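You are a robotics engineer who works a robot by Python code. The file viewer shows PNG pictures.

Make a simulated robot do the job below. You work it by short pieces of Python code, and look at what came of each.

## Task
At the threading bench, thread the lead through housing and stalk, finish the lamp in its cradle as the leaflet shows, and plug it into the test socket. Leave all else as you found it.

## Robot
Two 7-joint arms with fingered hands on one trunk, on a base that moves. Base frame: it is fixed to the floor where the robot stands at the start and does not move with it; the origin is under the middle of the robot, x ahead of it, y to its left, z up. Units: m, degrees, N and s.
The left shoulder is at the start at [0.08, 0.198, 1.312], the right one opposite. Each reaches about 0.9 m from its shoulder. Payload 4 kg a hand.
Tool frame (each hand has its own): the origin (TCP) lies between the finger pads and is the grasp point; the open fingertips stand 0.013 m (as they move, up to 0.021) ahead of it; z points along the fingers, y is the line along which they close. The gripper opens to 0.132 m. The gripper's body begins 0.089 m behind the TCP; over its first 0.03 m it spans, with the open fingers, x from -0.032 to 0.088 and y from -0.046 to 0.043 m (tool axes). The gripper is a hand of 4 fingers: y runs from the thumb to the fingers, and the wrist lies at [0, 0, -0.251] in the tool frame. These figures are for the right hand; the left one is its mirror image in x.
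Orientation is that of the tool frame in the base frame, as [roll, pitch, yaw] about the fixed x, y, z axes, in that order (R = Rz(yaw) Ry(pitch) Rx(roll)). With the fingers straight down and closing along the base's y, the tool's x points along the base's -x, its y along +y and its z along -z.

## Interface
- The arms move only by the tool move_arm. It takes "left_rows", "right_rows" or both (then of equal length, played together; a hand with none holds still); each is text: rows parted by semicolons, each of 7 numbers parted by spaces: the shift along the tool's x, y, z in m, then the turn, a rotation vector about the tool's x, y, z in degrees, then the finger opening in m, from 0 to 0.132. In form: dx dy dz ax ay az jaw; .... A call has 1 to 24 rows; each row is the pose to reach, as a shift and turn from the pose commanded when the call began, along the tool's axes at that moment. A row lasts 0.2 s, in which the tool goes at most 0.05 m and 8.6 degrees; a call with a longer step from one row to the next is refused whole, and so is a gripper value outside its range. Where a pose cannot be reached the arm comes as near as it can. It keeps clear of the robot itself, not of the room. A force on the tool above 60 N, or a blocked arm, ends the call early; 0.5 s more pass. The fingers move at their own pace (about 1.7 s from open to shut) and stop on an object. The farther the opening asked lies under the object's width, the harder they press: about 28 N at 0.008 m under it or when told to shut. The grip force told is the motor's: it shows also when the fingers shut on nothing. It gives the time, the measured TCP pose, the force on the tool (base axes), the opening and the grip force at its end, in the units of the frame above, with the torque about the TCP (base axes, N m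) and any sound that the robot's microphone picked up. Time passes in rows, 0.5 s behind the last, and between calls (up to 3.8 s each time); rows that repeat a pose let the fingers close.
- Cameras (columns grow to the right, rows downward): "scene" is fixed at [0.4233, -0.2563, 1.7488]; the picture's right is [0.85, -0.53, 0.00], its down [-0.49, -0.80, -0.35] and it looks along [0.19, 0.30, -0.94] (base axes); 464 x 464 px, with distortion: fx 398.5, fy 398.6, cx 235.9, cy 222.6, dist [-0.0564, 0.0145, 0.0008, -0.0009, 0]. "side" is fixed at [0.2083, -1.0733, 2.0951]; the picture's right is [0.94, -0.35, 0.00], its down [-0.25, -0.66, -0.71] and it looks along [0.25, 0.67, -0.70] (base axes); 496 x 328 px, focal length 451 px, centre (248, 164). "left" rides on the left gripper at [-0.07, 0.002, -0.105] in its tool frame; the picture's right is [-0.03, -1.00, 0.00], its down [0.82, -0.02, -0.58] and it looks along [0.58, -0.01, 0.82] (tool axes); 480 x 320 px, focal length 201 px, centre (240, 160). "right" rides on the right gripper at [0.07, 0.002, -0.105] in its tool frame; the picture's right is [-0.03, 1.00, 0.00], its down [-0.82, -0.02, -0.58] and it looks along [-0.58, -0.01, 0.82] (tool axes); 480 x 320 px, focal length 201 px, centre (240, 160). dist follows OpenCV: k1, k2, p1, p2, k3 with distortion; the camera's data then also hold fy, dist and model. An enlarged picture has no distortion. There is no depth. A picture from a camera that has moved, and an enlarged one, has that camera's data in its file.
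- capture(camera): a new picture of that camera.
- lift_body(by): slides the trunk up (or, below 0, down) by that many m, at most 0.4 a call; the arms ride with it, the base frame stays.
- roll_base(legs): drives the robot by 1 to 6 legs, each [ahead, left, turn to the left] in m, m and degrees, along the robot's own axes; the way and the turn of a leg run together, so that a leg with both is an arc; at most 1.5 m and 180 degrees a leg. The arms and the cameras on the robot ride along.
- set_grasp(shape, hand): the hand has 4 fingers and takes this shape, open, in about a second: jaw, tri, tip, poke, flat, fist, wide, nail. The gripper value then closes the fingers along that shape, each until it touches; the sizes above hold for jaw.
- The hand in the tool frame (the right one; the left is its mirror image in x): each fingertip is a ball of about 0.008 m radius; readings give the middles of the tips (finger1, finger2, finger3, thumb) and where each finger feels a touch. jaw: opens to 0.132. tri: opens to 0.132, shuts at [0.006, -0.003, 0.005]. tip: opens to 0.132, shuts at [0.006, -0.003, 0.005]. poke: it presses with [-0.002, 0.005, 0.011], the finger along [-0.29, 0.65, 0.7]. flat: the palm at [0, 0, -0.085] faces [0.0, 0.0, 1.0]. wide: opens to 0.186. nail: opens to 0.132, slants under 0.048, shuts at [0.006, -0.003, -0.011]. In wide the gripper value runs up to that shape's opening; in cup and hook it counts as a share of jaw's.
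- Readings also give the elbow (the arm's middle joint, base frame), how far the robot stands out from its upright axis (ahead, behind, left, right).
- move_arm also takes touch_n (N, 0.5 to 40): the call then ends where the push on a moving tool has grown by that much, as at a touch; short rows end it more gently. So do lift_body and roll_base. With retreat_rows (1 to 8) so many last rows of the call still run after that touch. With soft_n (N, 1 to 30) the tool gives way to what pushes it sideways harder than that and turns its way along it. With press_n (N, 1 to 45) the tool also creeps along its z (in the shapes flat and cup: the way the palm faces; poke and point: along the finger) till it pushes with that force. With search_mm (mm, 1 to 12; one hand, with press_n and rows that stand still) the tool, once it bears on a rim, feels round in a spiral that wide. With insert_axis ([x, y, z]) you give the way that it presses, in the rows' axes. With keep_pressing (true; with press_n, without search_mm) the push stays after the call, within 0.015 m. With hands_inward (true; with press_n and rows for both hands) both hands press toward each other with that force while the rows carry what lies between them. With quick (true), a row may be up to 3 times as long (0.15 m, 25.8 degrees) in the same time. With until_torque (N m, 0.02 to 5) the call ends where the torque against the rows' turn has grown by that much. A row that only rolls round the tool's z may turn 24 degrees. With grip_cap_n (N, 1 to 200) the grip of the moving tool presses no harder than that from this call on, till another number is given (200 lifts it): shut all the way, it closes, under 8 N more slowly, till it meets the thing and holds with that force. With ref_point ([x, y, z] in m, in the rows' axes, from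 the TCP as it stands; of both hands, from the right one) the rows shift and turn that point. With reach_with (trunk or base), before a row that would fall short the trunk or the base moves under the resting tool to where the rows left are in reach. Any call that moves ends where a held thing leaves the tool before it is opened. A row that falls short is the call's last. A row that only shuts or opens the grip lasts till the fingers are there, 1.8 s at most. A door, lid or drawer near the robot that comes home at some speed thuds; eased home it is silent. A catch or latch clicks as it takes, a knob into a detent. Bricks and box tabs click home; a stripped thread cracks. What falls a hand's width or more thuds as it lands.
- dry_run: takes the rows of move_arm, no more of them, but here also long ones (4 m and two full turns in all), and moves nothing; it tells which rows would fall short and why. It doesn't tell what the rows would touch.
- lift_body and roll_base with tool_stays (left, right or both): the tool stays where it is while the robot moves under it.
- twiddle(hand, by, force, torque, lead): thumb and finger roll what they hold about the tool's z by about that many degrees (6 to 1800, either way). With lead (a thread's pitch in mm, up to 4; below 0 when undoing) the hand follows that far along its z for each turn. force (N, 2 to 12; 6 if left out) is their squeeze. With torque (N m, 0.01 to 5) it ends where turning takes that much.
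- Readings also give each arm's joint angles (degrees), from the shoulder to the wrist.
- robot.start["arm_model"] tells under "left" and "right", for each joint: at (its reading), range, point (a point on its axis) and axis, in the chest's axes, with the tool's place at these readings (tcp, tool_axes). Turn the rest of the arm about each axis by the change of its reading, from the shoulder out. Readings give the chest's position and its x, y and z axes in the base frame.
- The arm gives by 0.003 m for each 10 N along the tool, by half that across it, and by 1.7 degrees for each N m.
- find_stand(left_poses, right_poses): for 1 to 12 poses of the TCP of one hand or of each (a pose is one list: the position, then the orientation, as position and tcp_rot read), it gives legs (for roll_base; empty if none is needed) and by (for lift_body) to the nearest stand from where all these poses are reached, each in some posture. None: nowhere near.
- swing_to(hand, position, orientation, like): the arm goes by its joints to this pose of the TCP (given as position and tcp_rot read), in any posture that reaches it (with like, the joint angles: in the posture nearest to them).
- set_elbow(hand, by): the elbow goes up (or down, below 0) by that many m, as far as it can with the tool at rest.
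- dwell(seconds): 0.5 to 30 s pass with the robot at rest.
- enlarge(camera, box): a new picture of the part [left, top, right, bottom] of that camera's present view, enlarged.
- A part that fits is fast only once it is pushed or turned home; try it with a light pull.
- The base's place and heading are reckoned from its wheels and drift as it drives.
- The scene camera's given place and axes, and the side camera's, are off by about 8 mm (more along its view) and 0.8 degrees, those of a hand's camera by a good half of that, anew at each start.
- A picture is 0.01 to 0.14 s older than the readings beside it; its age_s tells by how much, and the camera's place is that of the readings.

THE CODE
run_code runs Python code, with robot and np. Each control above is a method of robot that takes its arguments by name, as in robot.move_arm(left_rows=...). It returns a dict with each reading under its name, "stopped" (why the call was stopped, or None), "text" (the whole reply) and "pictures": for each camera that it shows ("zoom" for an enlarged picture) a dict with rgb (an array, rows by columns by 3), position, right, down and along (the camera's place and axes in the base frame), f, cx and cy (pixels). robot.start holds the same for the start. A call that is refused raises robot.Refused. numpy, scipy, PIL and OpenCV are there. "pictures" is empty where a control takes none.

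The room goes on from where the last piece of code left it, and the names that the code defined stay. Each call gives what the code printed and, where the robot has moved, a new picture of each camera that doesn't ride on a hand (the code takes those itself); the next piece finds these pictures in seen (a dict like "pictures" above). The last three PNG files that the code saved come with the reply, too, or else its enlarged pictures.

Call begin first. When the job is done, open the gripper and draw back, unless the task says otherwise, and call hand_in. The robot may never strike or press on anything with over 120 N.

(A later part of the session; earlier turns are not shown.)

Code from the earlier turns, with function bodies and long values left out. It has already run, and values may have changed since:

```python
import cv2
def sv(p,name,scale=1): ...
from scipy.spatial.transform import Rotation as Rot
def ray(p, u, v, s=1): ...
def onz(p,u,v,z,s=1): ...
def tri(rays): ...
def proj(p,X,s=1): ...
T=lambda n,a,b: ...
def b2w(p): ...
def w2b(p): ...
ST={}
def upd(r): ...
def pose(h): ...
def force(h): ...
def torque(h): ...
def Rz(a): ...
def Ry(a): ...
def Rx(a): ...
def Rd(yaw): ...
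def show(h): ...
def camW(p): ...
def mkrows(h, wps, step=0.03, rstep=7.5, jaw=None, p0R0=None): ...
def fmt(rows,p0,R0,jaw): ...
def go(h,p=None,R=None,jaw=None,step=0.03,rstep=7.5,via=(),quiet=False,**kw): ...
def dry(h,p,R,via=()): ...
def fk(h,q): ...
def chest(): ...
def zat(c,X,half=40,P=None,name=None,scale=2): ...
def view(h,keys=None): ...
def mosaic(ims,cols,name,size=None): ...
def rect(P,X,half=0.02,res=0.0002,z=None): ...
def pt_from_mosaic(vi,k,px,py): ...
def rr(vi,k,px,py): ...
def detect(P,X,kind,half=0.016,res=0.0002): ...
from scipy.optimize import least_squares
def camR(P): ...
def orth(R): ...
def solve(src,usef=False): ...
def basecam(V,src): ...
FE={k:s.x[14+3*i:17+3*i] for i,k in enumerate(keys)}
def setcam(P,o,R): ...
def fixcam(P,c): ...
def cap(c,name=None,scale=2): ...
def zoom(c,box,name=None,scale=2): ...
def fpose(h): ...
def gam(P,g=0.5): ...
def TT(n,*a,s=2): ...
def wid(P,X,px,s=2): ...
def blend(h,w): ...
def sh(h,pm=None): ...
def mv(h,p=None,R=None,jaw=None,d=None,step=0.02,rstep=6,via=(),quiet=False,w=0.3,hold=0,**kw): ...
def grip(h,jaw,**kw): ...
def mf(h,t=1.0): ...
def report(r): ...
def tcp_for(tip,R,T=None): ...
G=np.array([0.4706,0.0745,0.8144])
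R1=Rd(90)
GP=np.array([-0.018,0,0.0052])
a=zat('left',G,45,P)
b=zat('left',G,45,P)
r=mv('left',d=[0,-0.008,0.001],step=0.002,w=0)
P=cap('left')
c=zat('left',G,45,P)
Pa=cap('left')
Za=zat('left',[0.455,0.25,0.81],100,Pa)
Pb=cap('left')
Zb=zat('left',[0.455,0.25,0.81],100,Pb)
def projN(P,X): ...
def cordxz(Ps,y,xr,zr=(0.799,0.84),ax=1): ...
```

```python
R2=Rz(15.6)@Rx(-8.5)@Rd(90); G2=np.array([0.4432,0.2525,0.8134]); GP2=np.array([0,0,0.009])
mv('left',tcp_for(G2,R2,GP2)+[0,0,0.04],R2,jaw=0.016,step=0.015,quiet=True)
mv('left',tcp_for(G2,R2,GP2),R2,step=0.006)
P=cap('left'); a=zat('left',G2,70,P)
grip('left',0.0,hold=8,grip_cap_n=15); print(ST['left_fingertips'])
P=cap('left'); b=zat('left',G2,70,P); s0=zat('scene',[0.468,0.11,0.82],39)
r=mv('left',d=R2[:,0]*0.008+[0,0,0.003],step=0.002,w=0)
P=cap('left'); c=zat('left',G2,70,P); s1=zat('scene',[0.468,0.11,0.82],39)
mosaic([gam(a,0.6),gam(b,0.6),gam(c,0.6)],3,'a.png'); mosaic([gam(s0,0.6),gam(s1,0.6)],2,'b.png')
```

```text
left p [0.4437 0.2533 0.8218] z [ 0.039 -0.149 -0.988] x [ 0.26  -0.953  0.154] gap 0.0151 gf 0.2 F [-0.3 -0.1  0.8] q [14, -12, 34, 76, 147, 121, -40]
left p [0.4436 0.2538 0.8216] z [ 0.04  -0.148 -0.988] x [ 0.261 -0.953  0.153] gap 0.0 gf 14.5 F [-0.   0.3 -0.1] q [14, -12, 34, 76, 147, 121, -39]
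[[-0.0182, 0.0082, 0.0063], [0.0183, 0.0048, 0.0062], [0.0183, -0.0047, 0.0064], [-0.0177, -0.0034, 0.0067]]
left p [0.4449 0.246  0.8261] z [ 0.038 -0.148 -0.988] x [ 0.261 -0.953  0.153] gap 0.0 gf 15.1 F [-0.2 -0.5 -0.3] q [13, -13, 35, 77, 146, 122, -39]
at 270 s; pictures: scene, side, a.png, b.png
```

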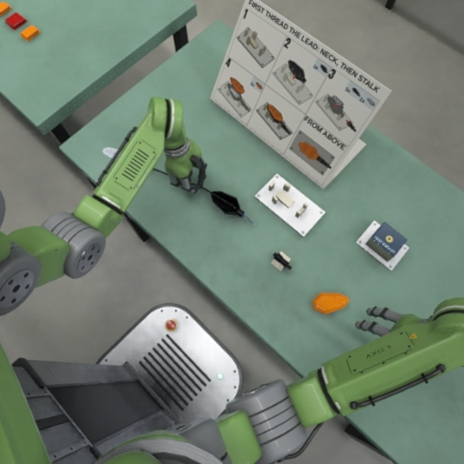

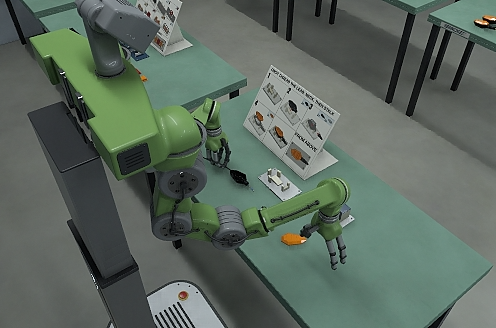

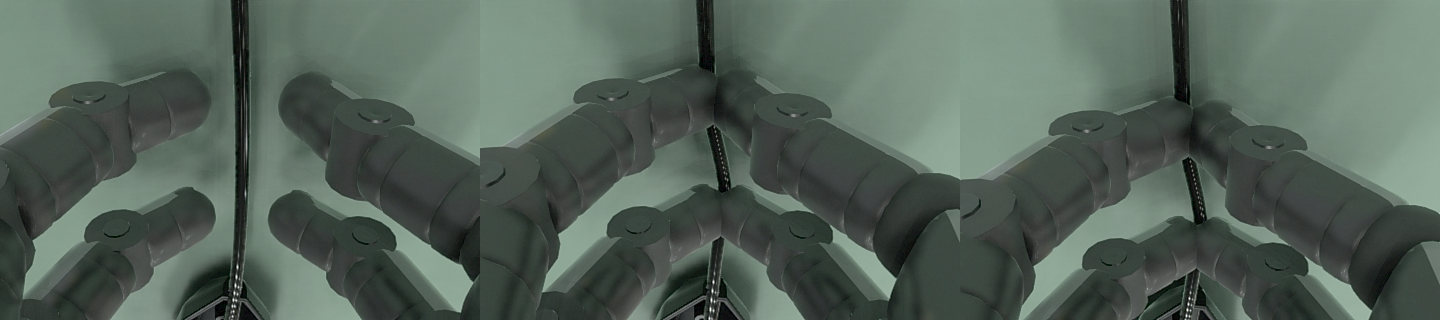

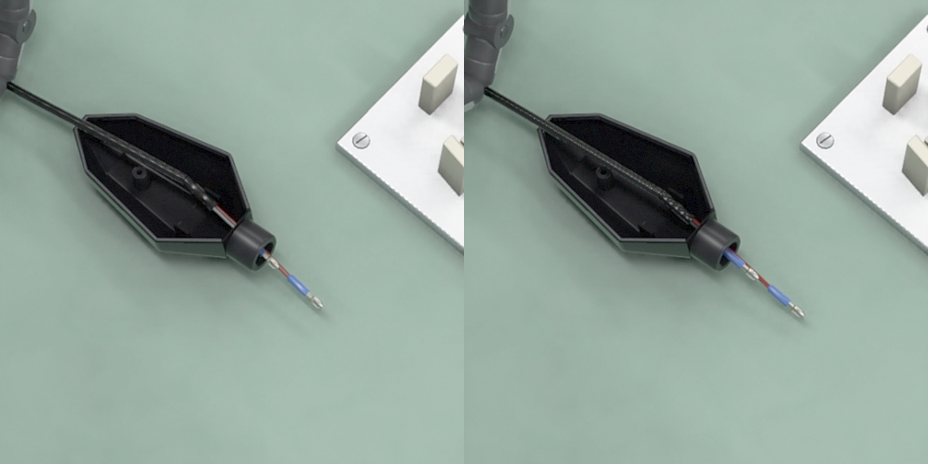

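```python
FP=np.array([0.018,0,0.009])
R3=Rz(9)@Rx(-3)@Rd(90)
mv('left',tcp_for([0.457,0.203,0.8265],R3,FP),R3,step=0.003,rstep=1.5,w=0)
s0=zat('scene',[0.468,0.09,0.82],45)
R3=Rz(5)@Rx(1)@Rd(90)
mv('left',tcp_for([0.463,0.175,0.8268],R3,FP),R3,step=0.003,rstep=1.5,w=0)
s1=zat('scene',[0.468,0.09,0.82],45)
mosaic([gam(s0,0.6),gam(s1,0.6)],2,'b.png')
```

```text
left p [0.454  0.2206 0.8337] z [ 0.011 -0.05  -0.999] x [ 0.155 -0.987  0.051] gap 0.0 gf 14.5 F [-0.6  0.1 -0.5] q [5, -12, 36, 76, 139, 124, -39]
left p [0.4616 0.1918 0.8346] z [-0.001  0.022 -1.   ] x [ 0.09  -0.996 -0.022] gap 0.0 gf 6.5 F [-0.6  0.6 -1.5] q [-1, -10, 36, 74, 134, 125, -37]
at 275 s; pictures: scene, side, b.png
```

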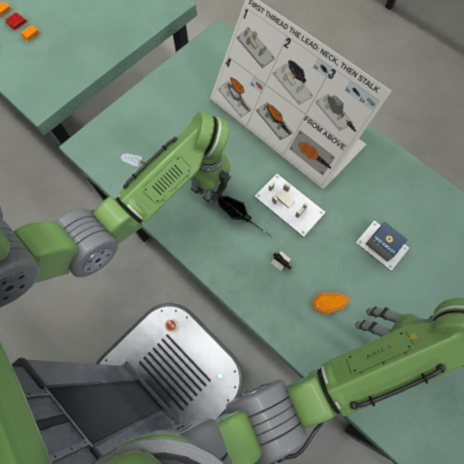

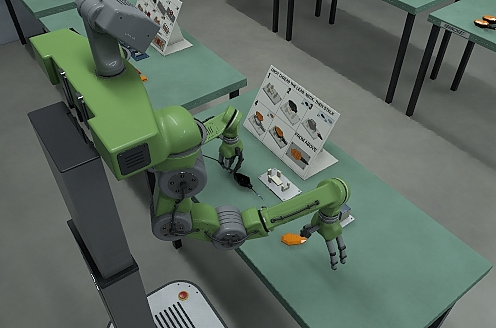

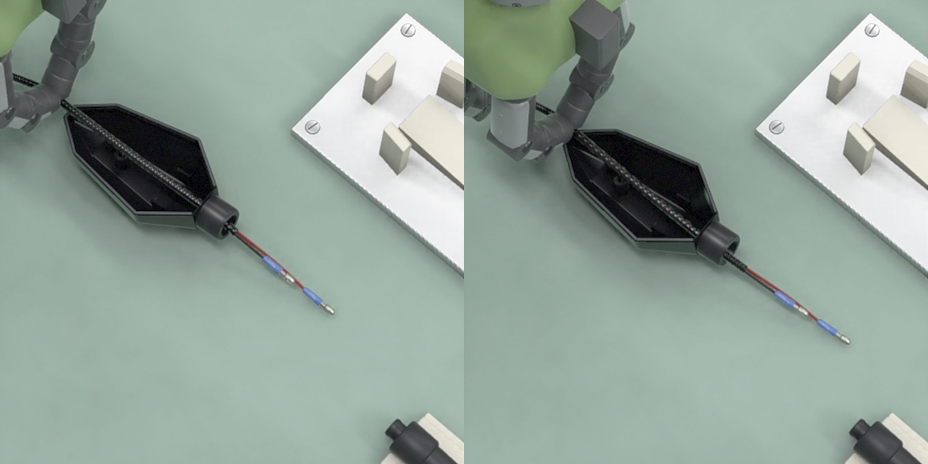

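```python
P=cap('left'); A=zat('left',[0.468,0.13,0.82],70,P); sv(gam(A,0.6),'a.png',2)
Sc=zat('scene',[0.468,0.10,0.82],39); sv(gam(Sc,0.6),'b.png',2)
Sd=zat('side',[0.468,0.10,0.82],27); sv(gam(Sd,0.6),'c.png',2)
print(ST['left_fingertips'],mf('left'))
```

```text
[[-0.0173, 0.0082, 0.0079], [0.0179, 0.0067, 0.0057], [0.0183, -0.0047, 0.0064], [-0.0182, -0.0043, 0.0072]] [ 0.0149 -0.1797 -0.19  ]
at 276 s; pictures: scene, side, a.png, b.png, c.png
```

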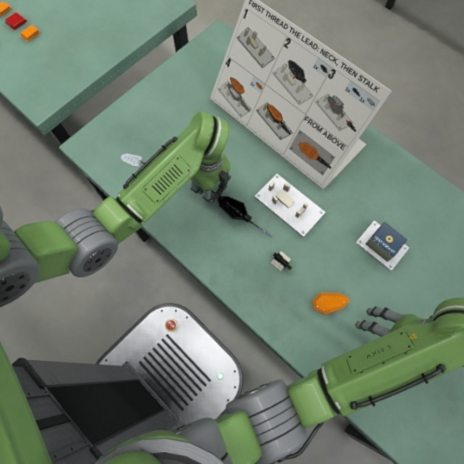

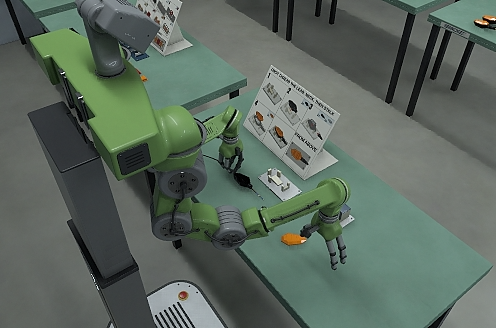

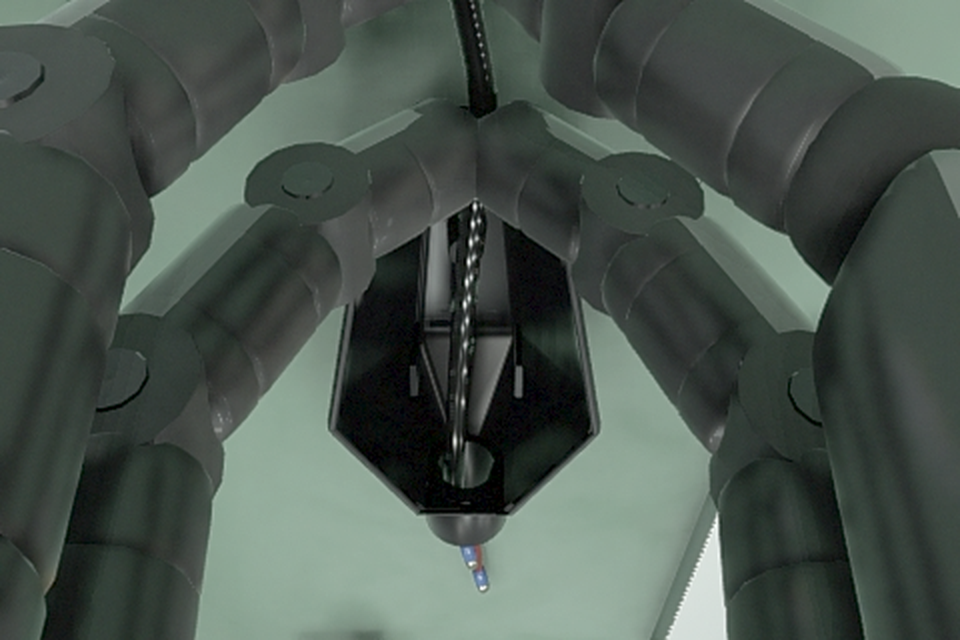

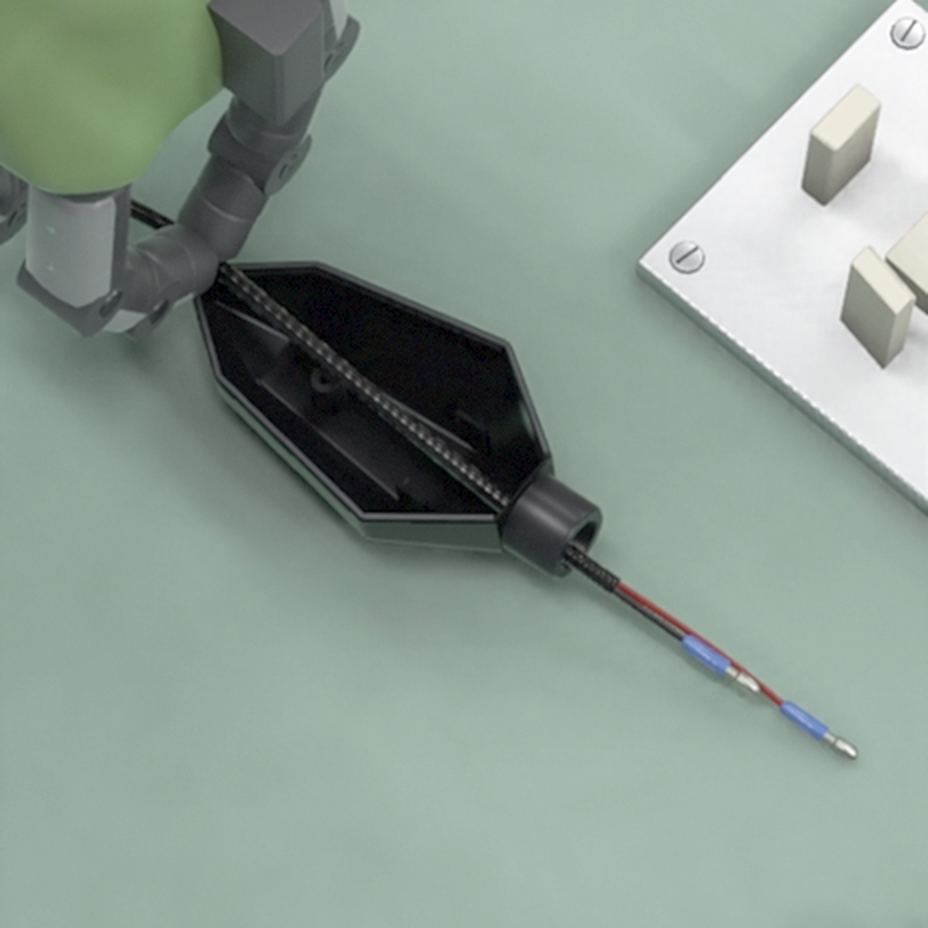

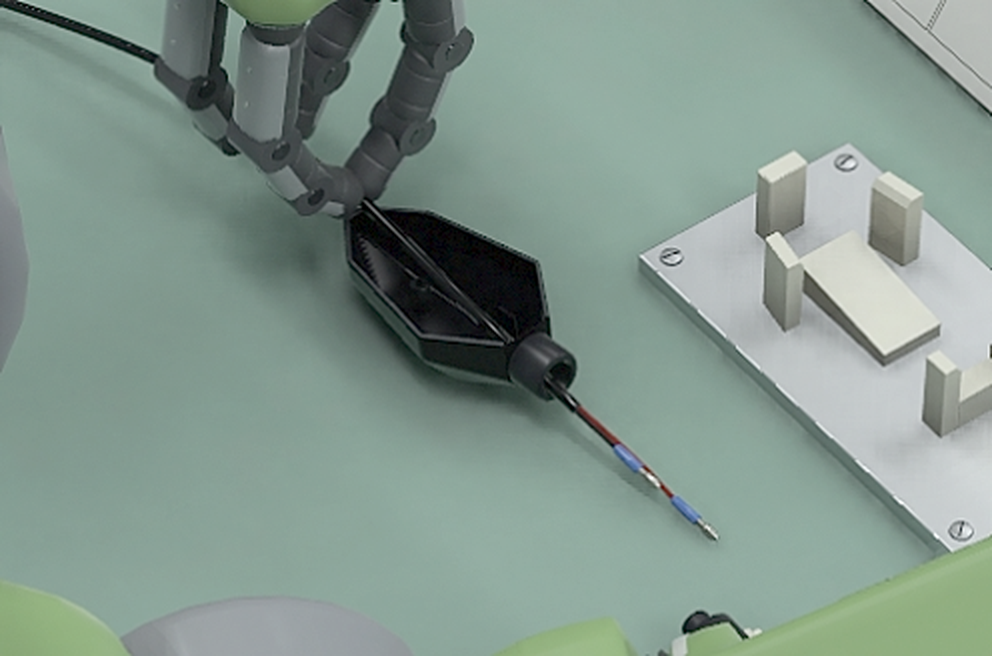

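```python
tp=TT('tip',(A,484,591),(Sc,856,754),(Sd,718,539))
se=TT('sleeve',(Sc,618,586),(Sd,578,408))
TT('wide near',(A,329,430),(Sc,362,516),(Sd,418,340)); TT('wide far',(A,599,430),(Sc,511,344),(Sd,541,260))
TT('rear near',(A,419,514),(Sc,498,518)); TT('rear far',(A,512,514),(Sc,552,459))
TT('front near',(Sc,215,373),(Sd,347,254)); TT('front far',(Sc,318,262),(Sd,426,210))
TT('tip near',(Sc,195,300),(Sd,346,220))
TT('neck',(Sc,582,548),(Sd,560,378))
TT('cord at finger',(Sc,222,266),(Sd,364,201))
```

```text
tip [ 0.4838 -0.0013  0.8023] [0.4 1.  0.9]
sleeve [0.4729 0.059  0.8155] [0.1 0.1]
wide near [0.4427 0.1049 0.8272] [0.4 1.2 1.2]
wide far [0.4938 0.1103 0.8272] [0.7 0.  0.7]
rear near [0.4617 0.084  0.8309] [0.4 0.4]
rear far [0.4799 0.0852 0.83  ] [0. 0.]
front near [0.4464 0.1522 0.8233] [0. 0.]
front far [0.4802 0.1551 0.8219] [0.5 0.5]
tip near [0.4566 0.1684 0.8197] [0.1 0.1]
neck [0.4725 0.069  0.8209] [0.2 0.2]
cord at finger [0.4646 0.1687 0.8239] [0.4 0.4]
at 276 s; pictures: none, as the robot has not moved
```

```python
mv('left',d=[0,0.003,0.003],step=0.002,w=0,quiet=True)
grip('left',0.012,hold=3)
mv('left',d=[0,0,0.05],step=0.008,quiet=True)
mv('left',[0.578,0.10,0.885],Rd(91.4),jaw=0.11,step=0.015,quiet=True)
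P=cap('left'); C1=zat('left',[0.58,0.04,0.82],55,P,'a.png')
mv('left',[0.578,-0.02,0.885],Rd(91.4),step=0.015,quiet=True)
P=cap('left'); C2=zoom('left',[120,0,360,160],'b.png')
mv('left',[0.57,0.04,0.885],Rd(180),step=0.015,quiet=True)
P=cap('left'); C3=zat('left',[0.58,0.04,0.82],55,P,'c.png')
```

```text
left p [0.4616 0.1946 0.8382] z [-0.001  0.023 -1.   ] x [ 0.09  -0.996 -0.023] gap 0.0122 gf 0.1 F [ 1.6 -0.2  0.3] q [-1, -10, 37, 74, 134, 125, -38]
at 289 s; pictures: scene, side, a.png, b.png, c.png
```

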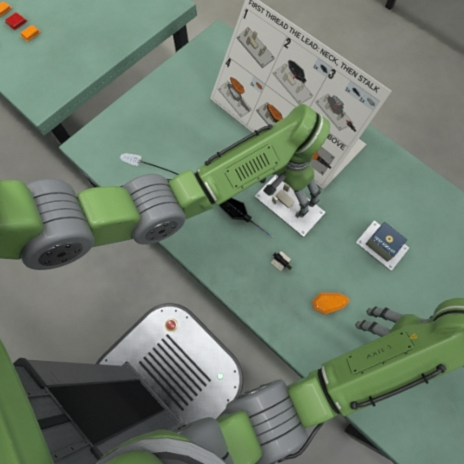

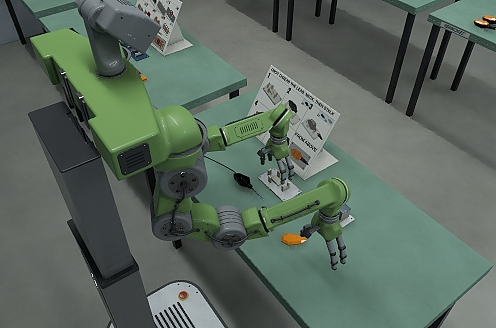

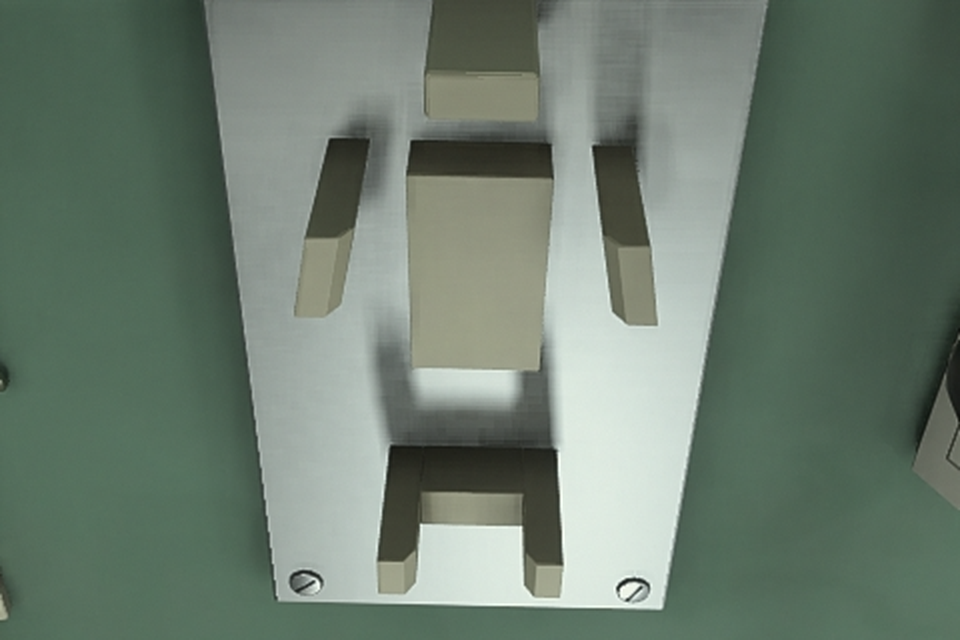

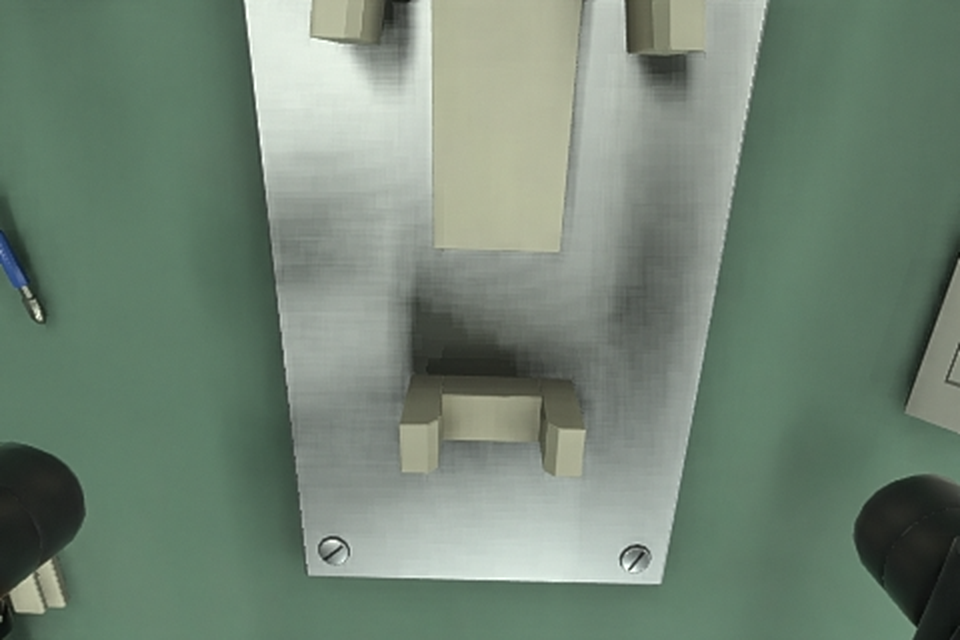

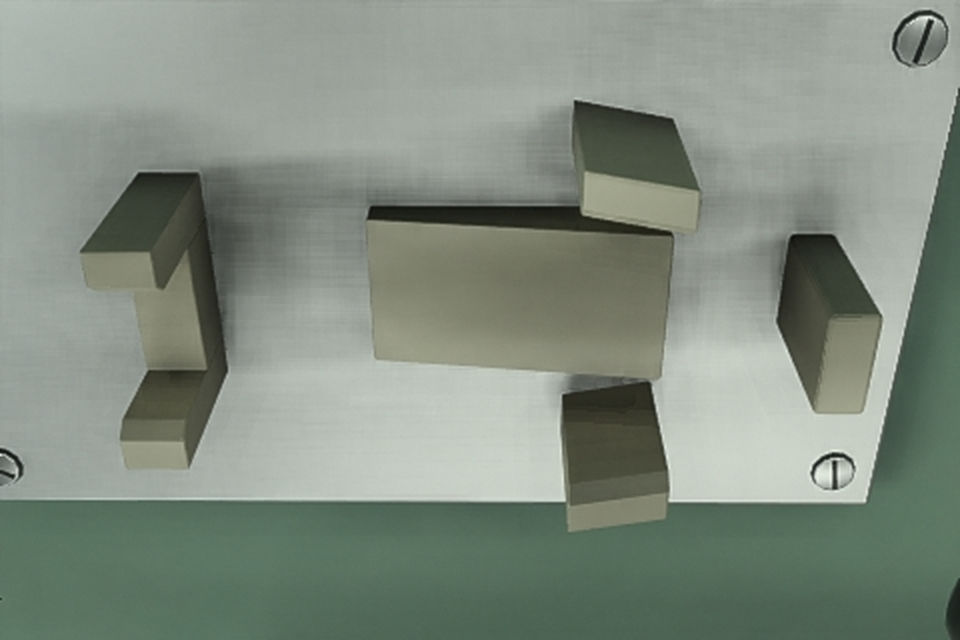

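```python
cc=np.mean([FE[k] for k in('cNL','cFL','cFR','cNR')],0); ay=(FE['cNL']+FE['cFL']-FE['cFR']-FE['cNR']); CY=np.degrees(np.arctan2(-ay[0],ay[1])); print(cc,CY)
RC=Rz(CY); OC=np.array([cc[0],cc[1],0.])
def c2w(p): return RC@np.array(p,float)+OC
def w2c(p): return RC.T@(np.array(p,float)-OC)
def TC(n,*a,s=2):
    x,e=tri([ray(*b,s=s) for b in a]); print(n,w2c(x),(np.array(e)*1000).round(1)); return x
TC('end near in',(C1,425,118),(C3,829,316)); TC('end far in',(C1,537,120),(C3,815,412)); TC('end near out',(C1,426,71),(C3,881,315))
TC('side near out front',(C1,305,238),(C3,700,190)); TC('side near out rear',(C1,294,316),(C3,584,171),(C2,311,37))
TC('side near in rear',(C1,324,317),(C3,582,214),(C2,344,40))
TC('side far out rear',(C1,657,325),(C3,569,530),(C2,704,52)); TC('side far in rear',(C1,627,324),(C3,568,504),(C2,670,50)); TC('side far out front',(C1,650,246),(C3,666,518))
TC('side far chamfer rear',(C1,613,311),(C3,566,487))
TC('U near out in',(C1,378,562),(C3,150,253),(C2,400,425)); TC('U near out out',(C1,378,592),(C3,81,252),(C2,402,472)); TC('U near in in',(C1,404,562),(C3,155,289),(C2,428,426))
TC('U far out in',(C1,562,566),(C3,188,468),(C2,585,430)); TC('U far in in',(C1,537,565),(C3,185,440),(C2,557,429))
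TC('U floor far',(C1,522,492),(C3,205,370),(C2,541,395)); TC('U floor near',(C1,422,491),(C2,442,392))
TC('ramp rear near',(C1,413,367),(C3,367,220),(C2,435,248)); TC('ramp rear far',(C1,541,370),(C3,375,358),(C2,560,251)); TC('ramp front near',(C1,406,175),(C3,673,235)); TC('ramp front far',(C1,553,178),(C3,661,378))
TC('screw NR',(C1,306,582),(C2,333,551)); TC('screw FR',(C1,633,590),(C2,635,559))
```

```text
[0.5807 0.0285 0.8082] 1.4499614028148309
end near in [-0.0086  0.0601  0.835 ] [0.1 0.1]
end far in [0.007  0.0605 0.8351] [0.3 0.3]
end near out [-0.0085  0.0673  0.8346] [0.2 0.2]
side near out front [-0.0268  0.0402  0.8364] [0.3 0.3]
side near out rear [-0.0292  0.0256  0.8368] [0.3 0.4 0.6]
side near in rear [-0.0242  0.0256  0.8373] [0.2 0.3 0.3]
side far out rear [0.0277 0.0257 0.8368] [0.2 0.3 0.3]
side far in rear [0.0229 0.0255 0.8365] [0.3 0.4 0.4]
side far out front [0.0251 0.0404 0.8366] [0.1 0.1]
side far chamfer rear [0.0213 0.0251 0.8334] [0.2 0.2]
U near out in [-0.0179 -0.0315  0.8373] [0.4 0.4 0.5]
U near out out [-0.018  -0.0408  0.8368] [0.2 0.2 0.4]
U near in in [-0.0129 -0.0316  0.8372] [0.2 0.4 0.5]
U far out in [ 0.0163 -0.0314  0.8372] [0.2 0.4 0.5]
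U far in in [ 0.0113 -0.0313  0.8373] [0.4 0.3 0.4]
U floor far [ 0.0091 -0.0313  0.8195] [0.1 0.7 0.8]
U floor near [-0.0107 -0.0299  0.8213] [0.1 0.1]
ramp rear near [-0.0127 -0.0056  0.8124] [0.3 0.3 0.4]
ramp rear far [ 0.0114 -0.0057  0.812 ] [0.4 0.5 0.6]
ramp front near [-0.0129  0.0401  0.8177] [0.2 0.2]
ramp front far [0.0111 0.0403 0.8179] [0.1 0.1]
screw NR [-0.038  -0.0742  0.8085] [0.1 0.1]
screw FR [ 0.036  -0.0742  0.8084] [0. 0.]
at 289 s; pictures: none, as the robot has not moved
```

```python
HM={'rn':[-0.0097,-0.0236,0],'rf':[0.0097,-0.0236,0],'wn':[-0.02555,0,0],'wf':[0.02555,0,0],'fn':[-0.01725,0.046,0],'ff':[0.01725,0.046,0],'tn':[-0.0045,0.0634,0],'tf':[0.0045,0.0634,0],'boss':[0,0.0317,-0.0122],'neck':[0,-0.0383,-0.0095]}
def fitpose(M,obs,p0,R0,s=2,prior=(0.05,30),show=True):
    rays=[(np.array(M[k]),ray(P,u,v,s)) for k,P,u,v in obs]
    def res(x):
        R=R0@Rot.from_rotvec(x[3:]).as_matrix()
        return np.r_[np.concatenate([np.cross(R@m+p0+x[:3]-o,d)*1000/0.4 for m,(o,d) in rays]),x[:3]/prior[0],np.degrees(x[3:])/np.array(prior[1])]
    q=least_squares(res,np.zeros(6)); R=R0@Rot.from_rotvec(q.x[3:]).as_matrix(); p=p0+q.x[:3]
    if show: print('pose',p,'zxy',Rot.from_matrix(R).as_euler('ZXY',degrees=True).round(1),'res',(np.linalg.norm(q.fun[:-6].reshape(-1,3),axis=1)*0.4).round(1))
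    return p,R
mv('left',[0.468,0.11,0.885],Rd(94),jaw=0.08,step=0.015,quiet=True)
P=cap('left'); A=zat('left',[0.468,0.10,0.82],75,P); sv(gam(A,0.6),'a.png',2)
mv('left',[0.45,0.28,0.885],step=0.02,quiet=True)
Sc=zat('scene',[0.468,0.10,0.82],39); sv(gam(Sc,0.6),'b.png',2)
```

```text
at 296 s; pictures: scene, side, a.png, b.png
```

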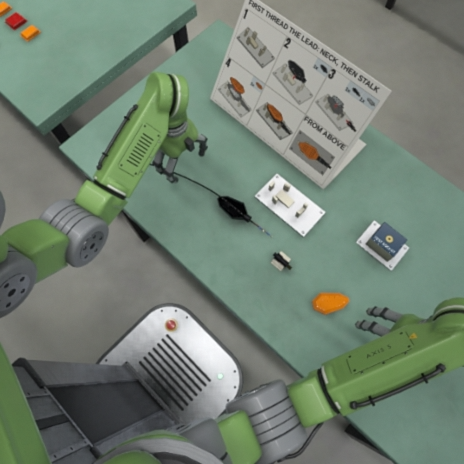

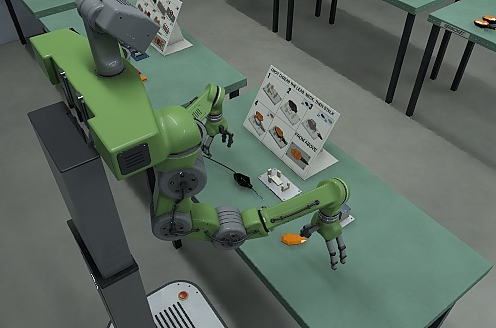

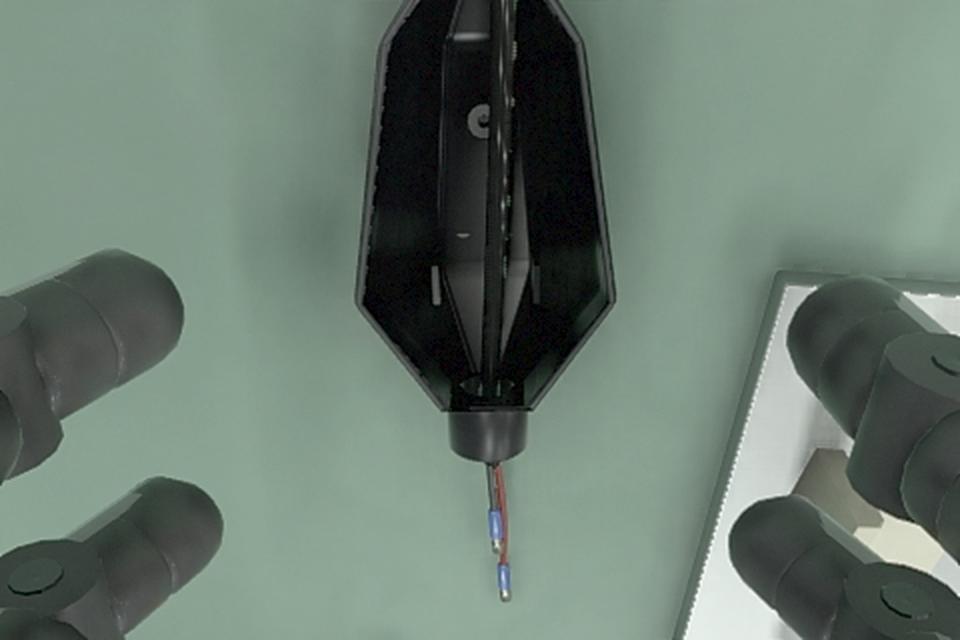

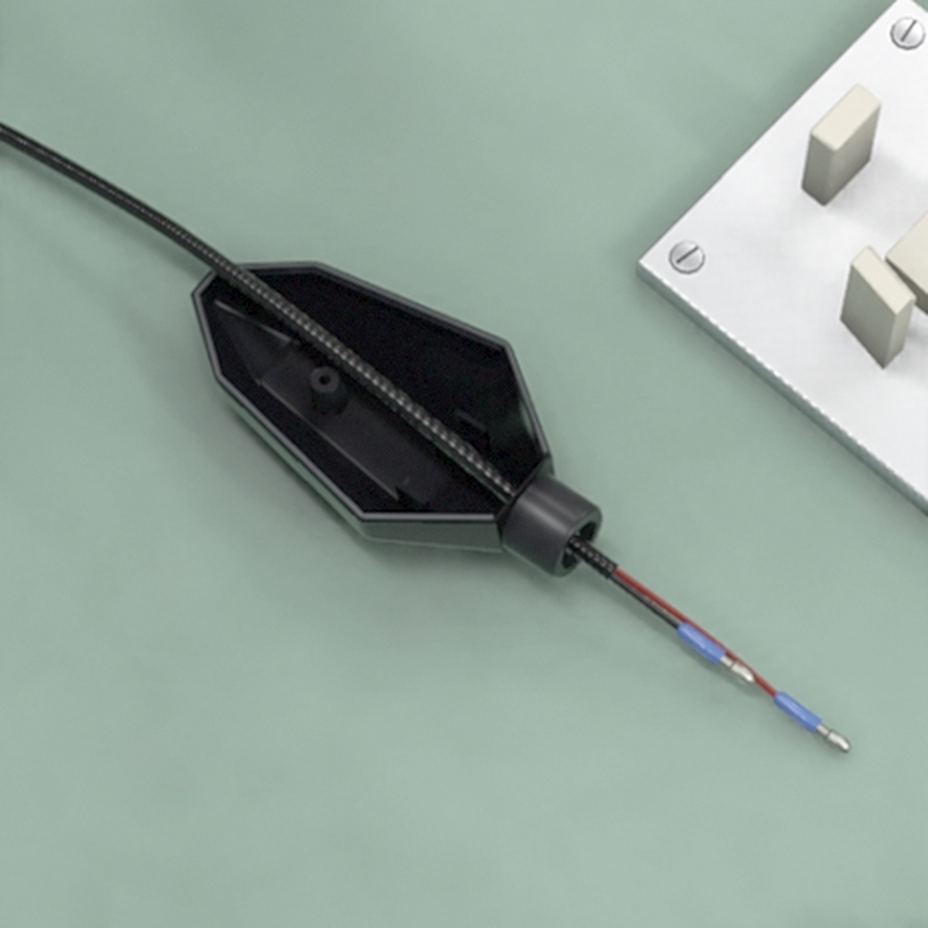

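```python
Hp,HR=fitpose(HM,[('wn',A,356,302),('wf',A,615,301),('rn',A,443,411),('rf',A,534,411),('fn',A,380,42),('ff',A,583,42),('boss',A,486,120),('wn',Sc,360,516),('wf',Sc,511,344),('boss',Sc,325,380),('tn',Sc,192,296),('ff',Sc,319,262),('fn',Sc,214,373)],np.array([0.468,0.108,0.827]),Rx(-7.1))
Rg=HR@Rd(90); pg=Hp+HR@np.array([0,0,-0.001])
mv('left',pg+[0,0,0.05],Rg,jaw=0.068,step=0.015,quiet=True)
mv('left',pg,Rg,step=0.006)
P=cap('left'); a=zat('left',Hp,90,P)
r=grip('left',0.0,hold=10,grip_cap_n=6); print(ST['left_fingertips'])
P=cap('left'); b=zat('left',Hp,90,P)
mosaic([gam(a,0.6),gam(b,0.6)],2,'a.png',(720,480))
```

```text
pose [0.4686 0.1081 0.8277] zxy [ 6.  -7.7  1.6] res [0.2 0.3 0.5 0.3 0.3 0.4 0.6 0.2 0.4 0.1 0.7 0.2 1. ]
left p [0.4671 0.107  0.8272] z [-0.016 -0.133 -0.991] x [ 0.105 -0.986  0.13 ] gap 0.0674 gf 0.1 F [0.1 0.1 0.5] q [-8, -6, 32, 72, 145, 122, -26]
  > left_touch: [[-0.0171, 0.0233, 0.0052], [0.0152, 0.0156, 0.0054], [0.0157, -0.0148, 0.0051], [-0.0171, -0.022, 0.0045]]
left p [0.4675 0.107  0.8276] z [-0.014 -0.133 -0.991] x [ 0.105 -0.986  0.13 ] gap 0.037 gf 4.2 F [-0.3  0.5  0.2] q [-8, -6, 32, 72, 145, 121, -26]
[[-0.018, 0.0292, 0.0051], [0.0183, 0.021, 0.005], [0.018, -0.0209, 0.0052], [-0.0176, -0.0274, 0.0049]]
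at 304 s; pictures: scene, side, a.png
```

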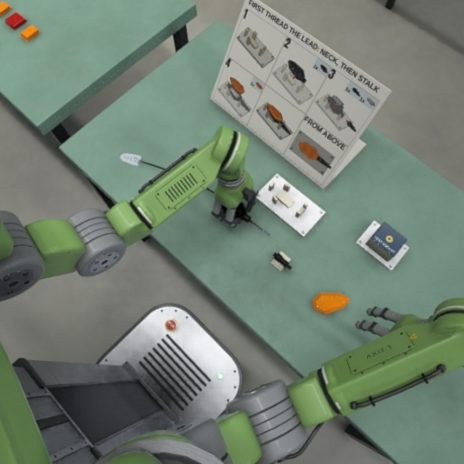

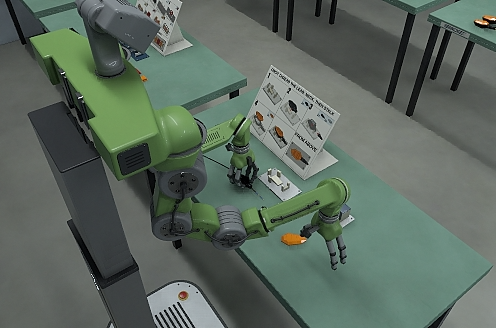

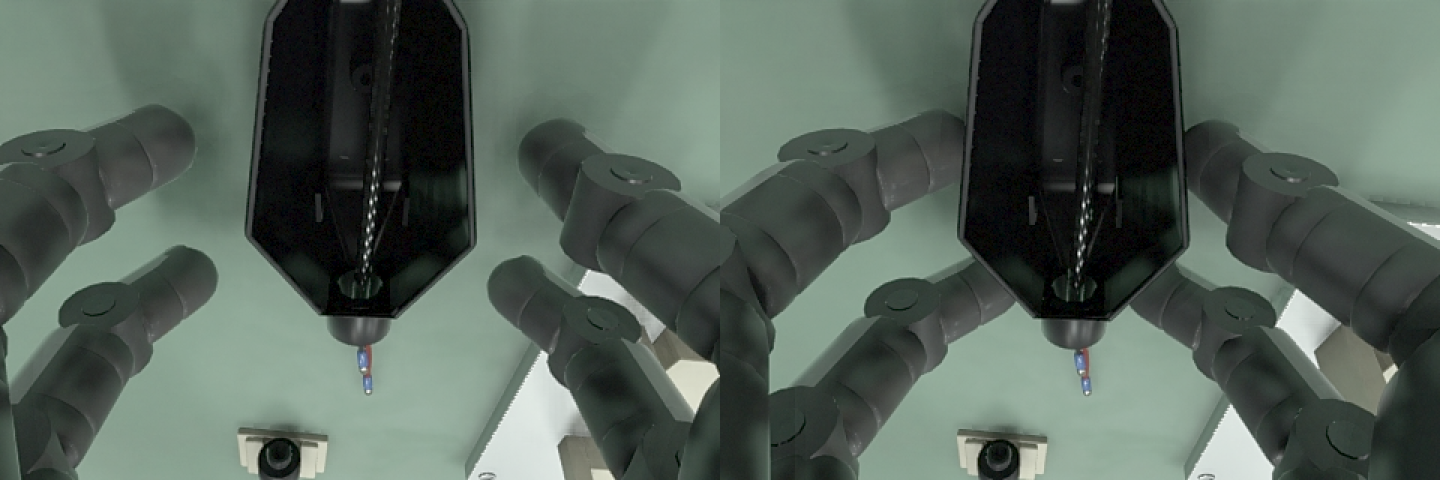

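```python
s0=zat('scene',[0.468,0.08,0.82],55)
mv('left',d=[-0.004,0.03,0.001],R=Rz(7)@Rx(-5.5)@Rd(90),step=0.004,w=0)
s1=zat('scene',[0.468,0.08,0.82],55)
mv('left',d=[-0.006,0.03,0.0],R=Rz(9)@Rx(-5.5)@Rd(90),step=0.004,w=0)
s2=zat('scene',[0.468,0.08,0.82],55)
mosaic([gam(s0,0.7),gam(s1,0.7),gam(s2,0.7)],3,'a.png')
```

```text
> left_touch: [[-0.0168, 0.0232, 0.0052], [0.0156, 0.0159, 0.0064], [0.015, -0.015, 0.0056], [-0.0171, -0.0221, 0.0051]]
left p [0.4645 0.1376 0.8279] z [ 0.006 -0.099 -0.995] x [ 0.12  -0.988  0.099] gap 0.0371 gf 4.7 F [ 0.  -1.1  0.1] q [-5, -8, 33, 74, 143, 121, -28]
  > left_touch: [[-0.0176, 0.023, 0.0052], [0.0148, 0.0168, 0.0058], [0.0148, -0.0145, 0.0047], [-0.0174, -0.0223, 0.005]]
left p [0.4578 0.1672 0.8279] z [ 0.014 -0.094 -0.995] x [ 0.154 -0.984  0.096] gap 0.0371 gf 3.7 F [0.7 0.1 0.1] q [-1, -10, 34, 76, 143, 122, -31]
at 308 s; pictures: scene, side, a.png
```

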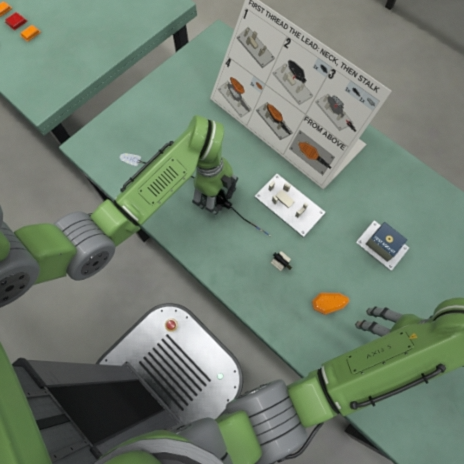

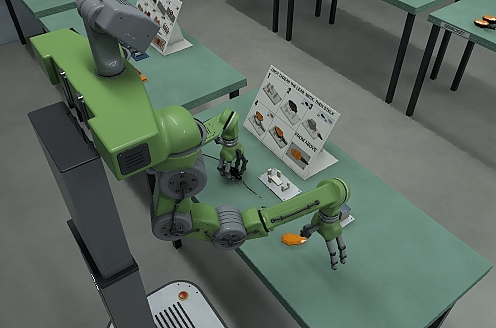

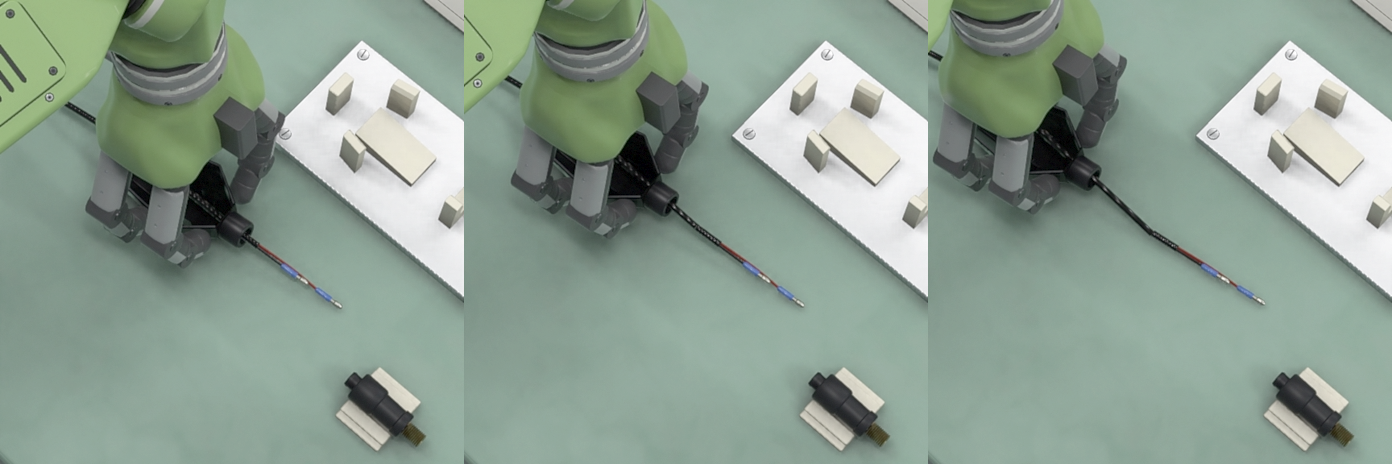

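```python
mv('left',d=[-0.010,0.05,0.0],R=Rz(11)@Rx(-7.3)@Rd(90),step=0.004,w=0)
mv('left',d=[0,0,-0.001],w=0,quiet=True)
grip('left',0.066,hold=3)
mv('left',d=[0,0,0.045],step=0.008,quiet=True)
mv('left',[0.52,0.04,0.875],Rd(95),jaw=0.09,step=0.015,quiet=True)
Pa=cap('left'); Za=zoom('left',[30,0,330,200])
mv('left',[0.43,0.04,0.875],step=0.015,quiet=True)
Pb=cap('left'); Zb=zoom('left',[150,0,450,200])
sv(gam(Za,0.7),'a.png',2); sv(gam(Zb,0.7),'b.png',2)
for y in np.arange(0.05,0.12,0.01): print(*cordxz([Za,Zb],y,(0.44,0.49)))
```

```text
> left_touch: [[-0.0166, 0.0228, 0.005], [0.0154, 0.016, 0.0057], [0.0144, -0.0161, 0.0049], [-0.017, -0.0224, 0.0043]]
left p [0.4469 0.2167 0.8278] z [ 0.025 -0.122 -0.992] x [ 0.189 -0.974  0.125] gap 0.0362 gf 3.8 F [-0.  -0.1  0.5] q [7, -13, 35, 77, 144, 122, -38]
  > left_touch: [[-0.0163, 0.0234, 0.0049], [0.015, 0.0164, 0.0052], [0.0146, -0.0153, 0.0051], [-0.0176, -0.0215, 0.0049]]
left p [0.4481 0.2169 0.8265] z [ 0.024 -0.129 -0.991] x [ 0.188 -0.973  0.131] gap 0.0657 gf 0.2 F [-0.1 -0.2  0.8] q [8, -13, 35, 77, 145, 122, -38]
[0.4736 0.05   0.802 ] 0.20845632
[0.4806 0.06   0.829 ] 0.12204341
[0.4704 0.07   0.7998] 0.42490637
[0.4698 0.08   0.8012] 0.3148688
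[0.4672 0.09   0.8   ] 0.47444496
[0.4652 0.1    0.8006] 0.46143988
[0.4634 0.11   0.8006] 0.4536162
at 320 s; pictures: scene, side, a.png, b.png
```

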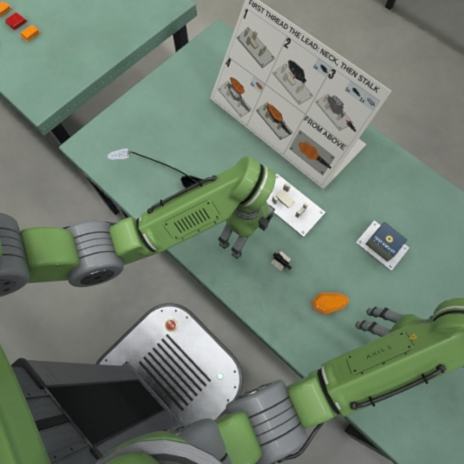

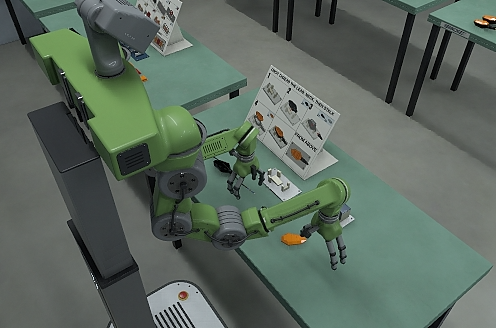

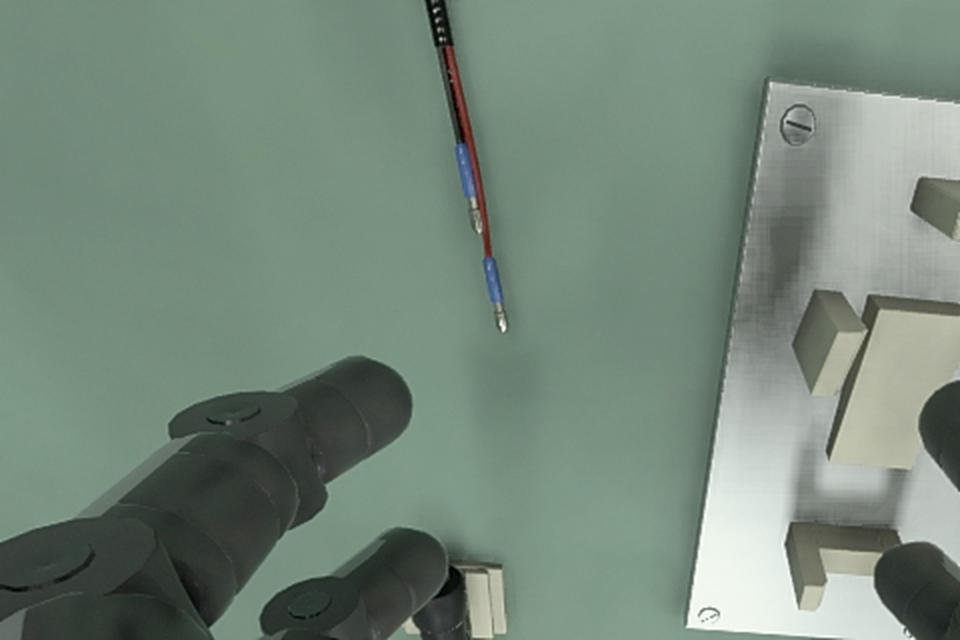

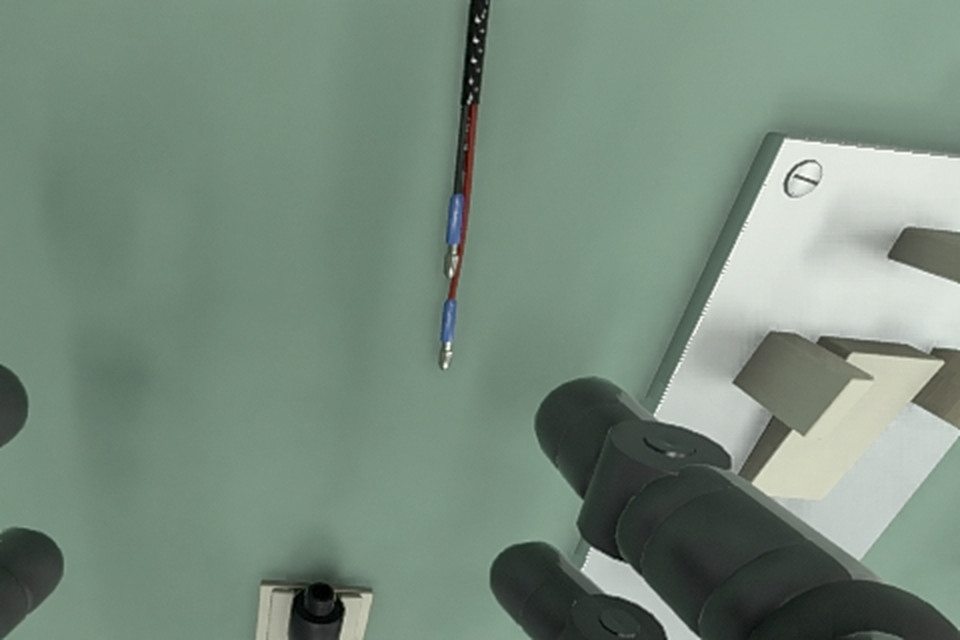

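```python
tp=TT('tip',(Za,503,333),(Zb,444,370)); se=TT('sleeve',(Za,443,45),(Zb,470,104))
mv('left',[0.42,0.11,0.875],step=0.015,quiet=True)
Pb=cap('left'); Zb=zat('left',[0.46,0.14,0.81],70,Pb)
mv('left',[0.495,0.11,0.875],step=0.015,quiet=True)
Pa=cap('left'); Za=zat('left',[0.46,0.14,0.81],70,Pa)
mosaic([gam(Za,0.7),gam(Zb,0.7)],2,'a.png',(720,480))
for y in np.arange(0.11,0.175,0.005): print(*cordxz([Za,Zb],y,(0.44,0.48)))
d=(tp-se)/np.linalg.norm(tp-se); print(d,tp-0.079*d)
```

```text
tip [0.4744 0.0447 0.8015] [0.1 0.1]
sleeve [0.4638 0.1067 0.8014] [0.2 0.2]
[0.4628 0.11   0.8008] 0.45369786
[0.462  0.115  0.8004] 0.45891425
[0.461  0.12   0.8008] 0.46159327
[0.4604 0.125  0.8016] 0.4542171
[0.46   0.13   0.8026] 0.45333406
[0.4598 0.135  0.8042] 0.45649838
[0.4594 0.14   0.8056] 0.45337892
[0.459 0.145 0.807] 0.45337895
[0.4586 0.15   0.8082] 0.45390907
[0.4582 0.155  0.8096] 0.45510304
[0.4578 0.16   0.8112] 0.45940584
[0.4574 0.165  0.8122] 0.46022266
[0.457  0.17   0.8136] 0.45789066
[ 0.1681 -0.9858  0.0012] [0.4611 0.1226 0.8014]
at 323 s; pictures: scene, side, a.png
```

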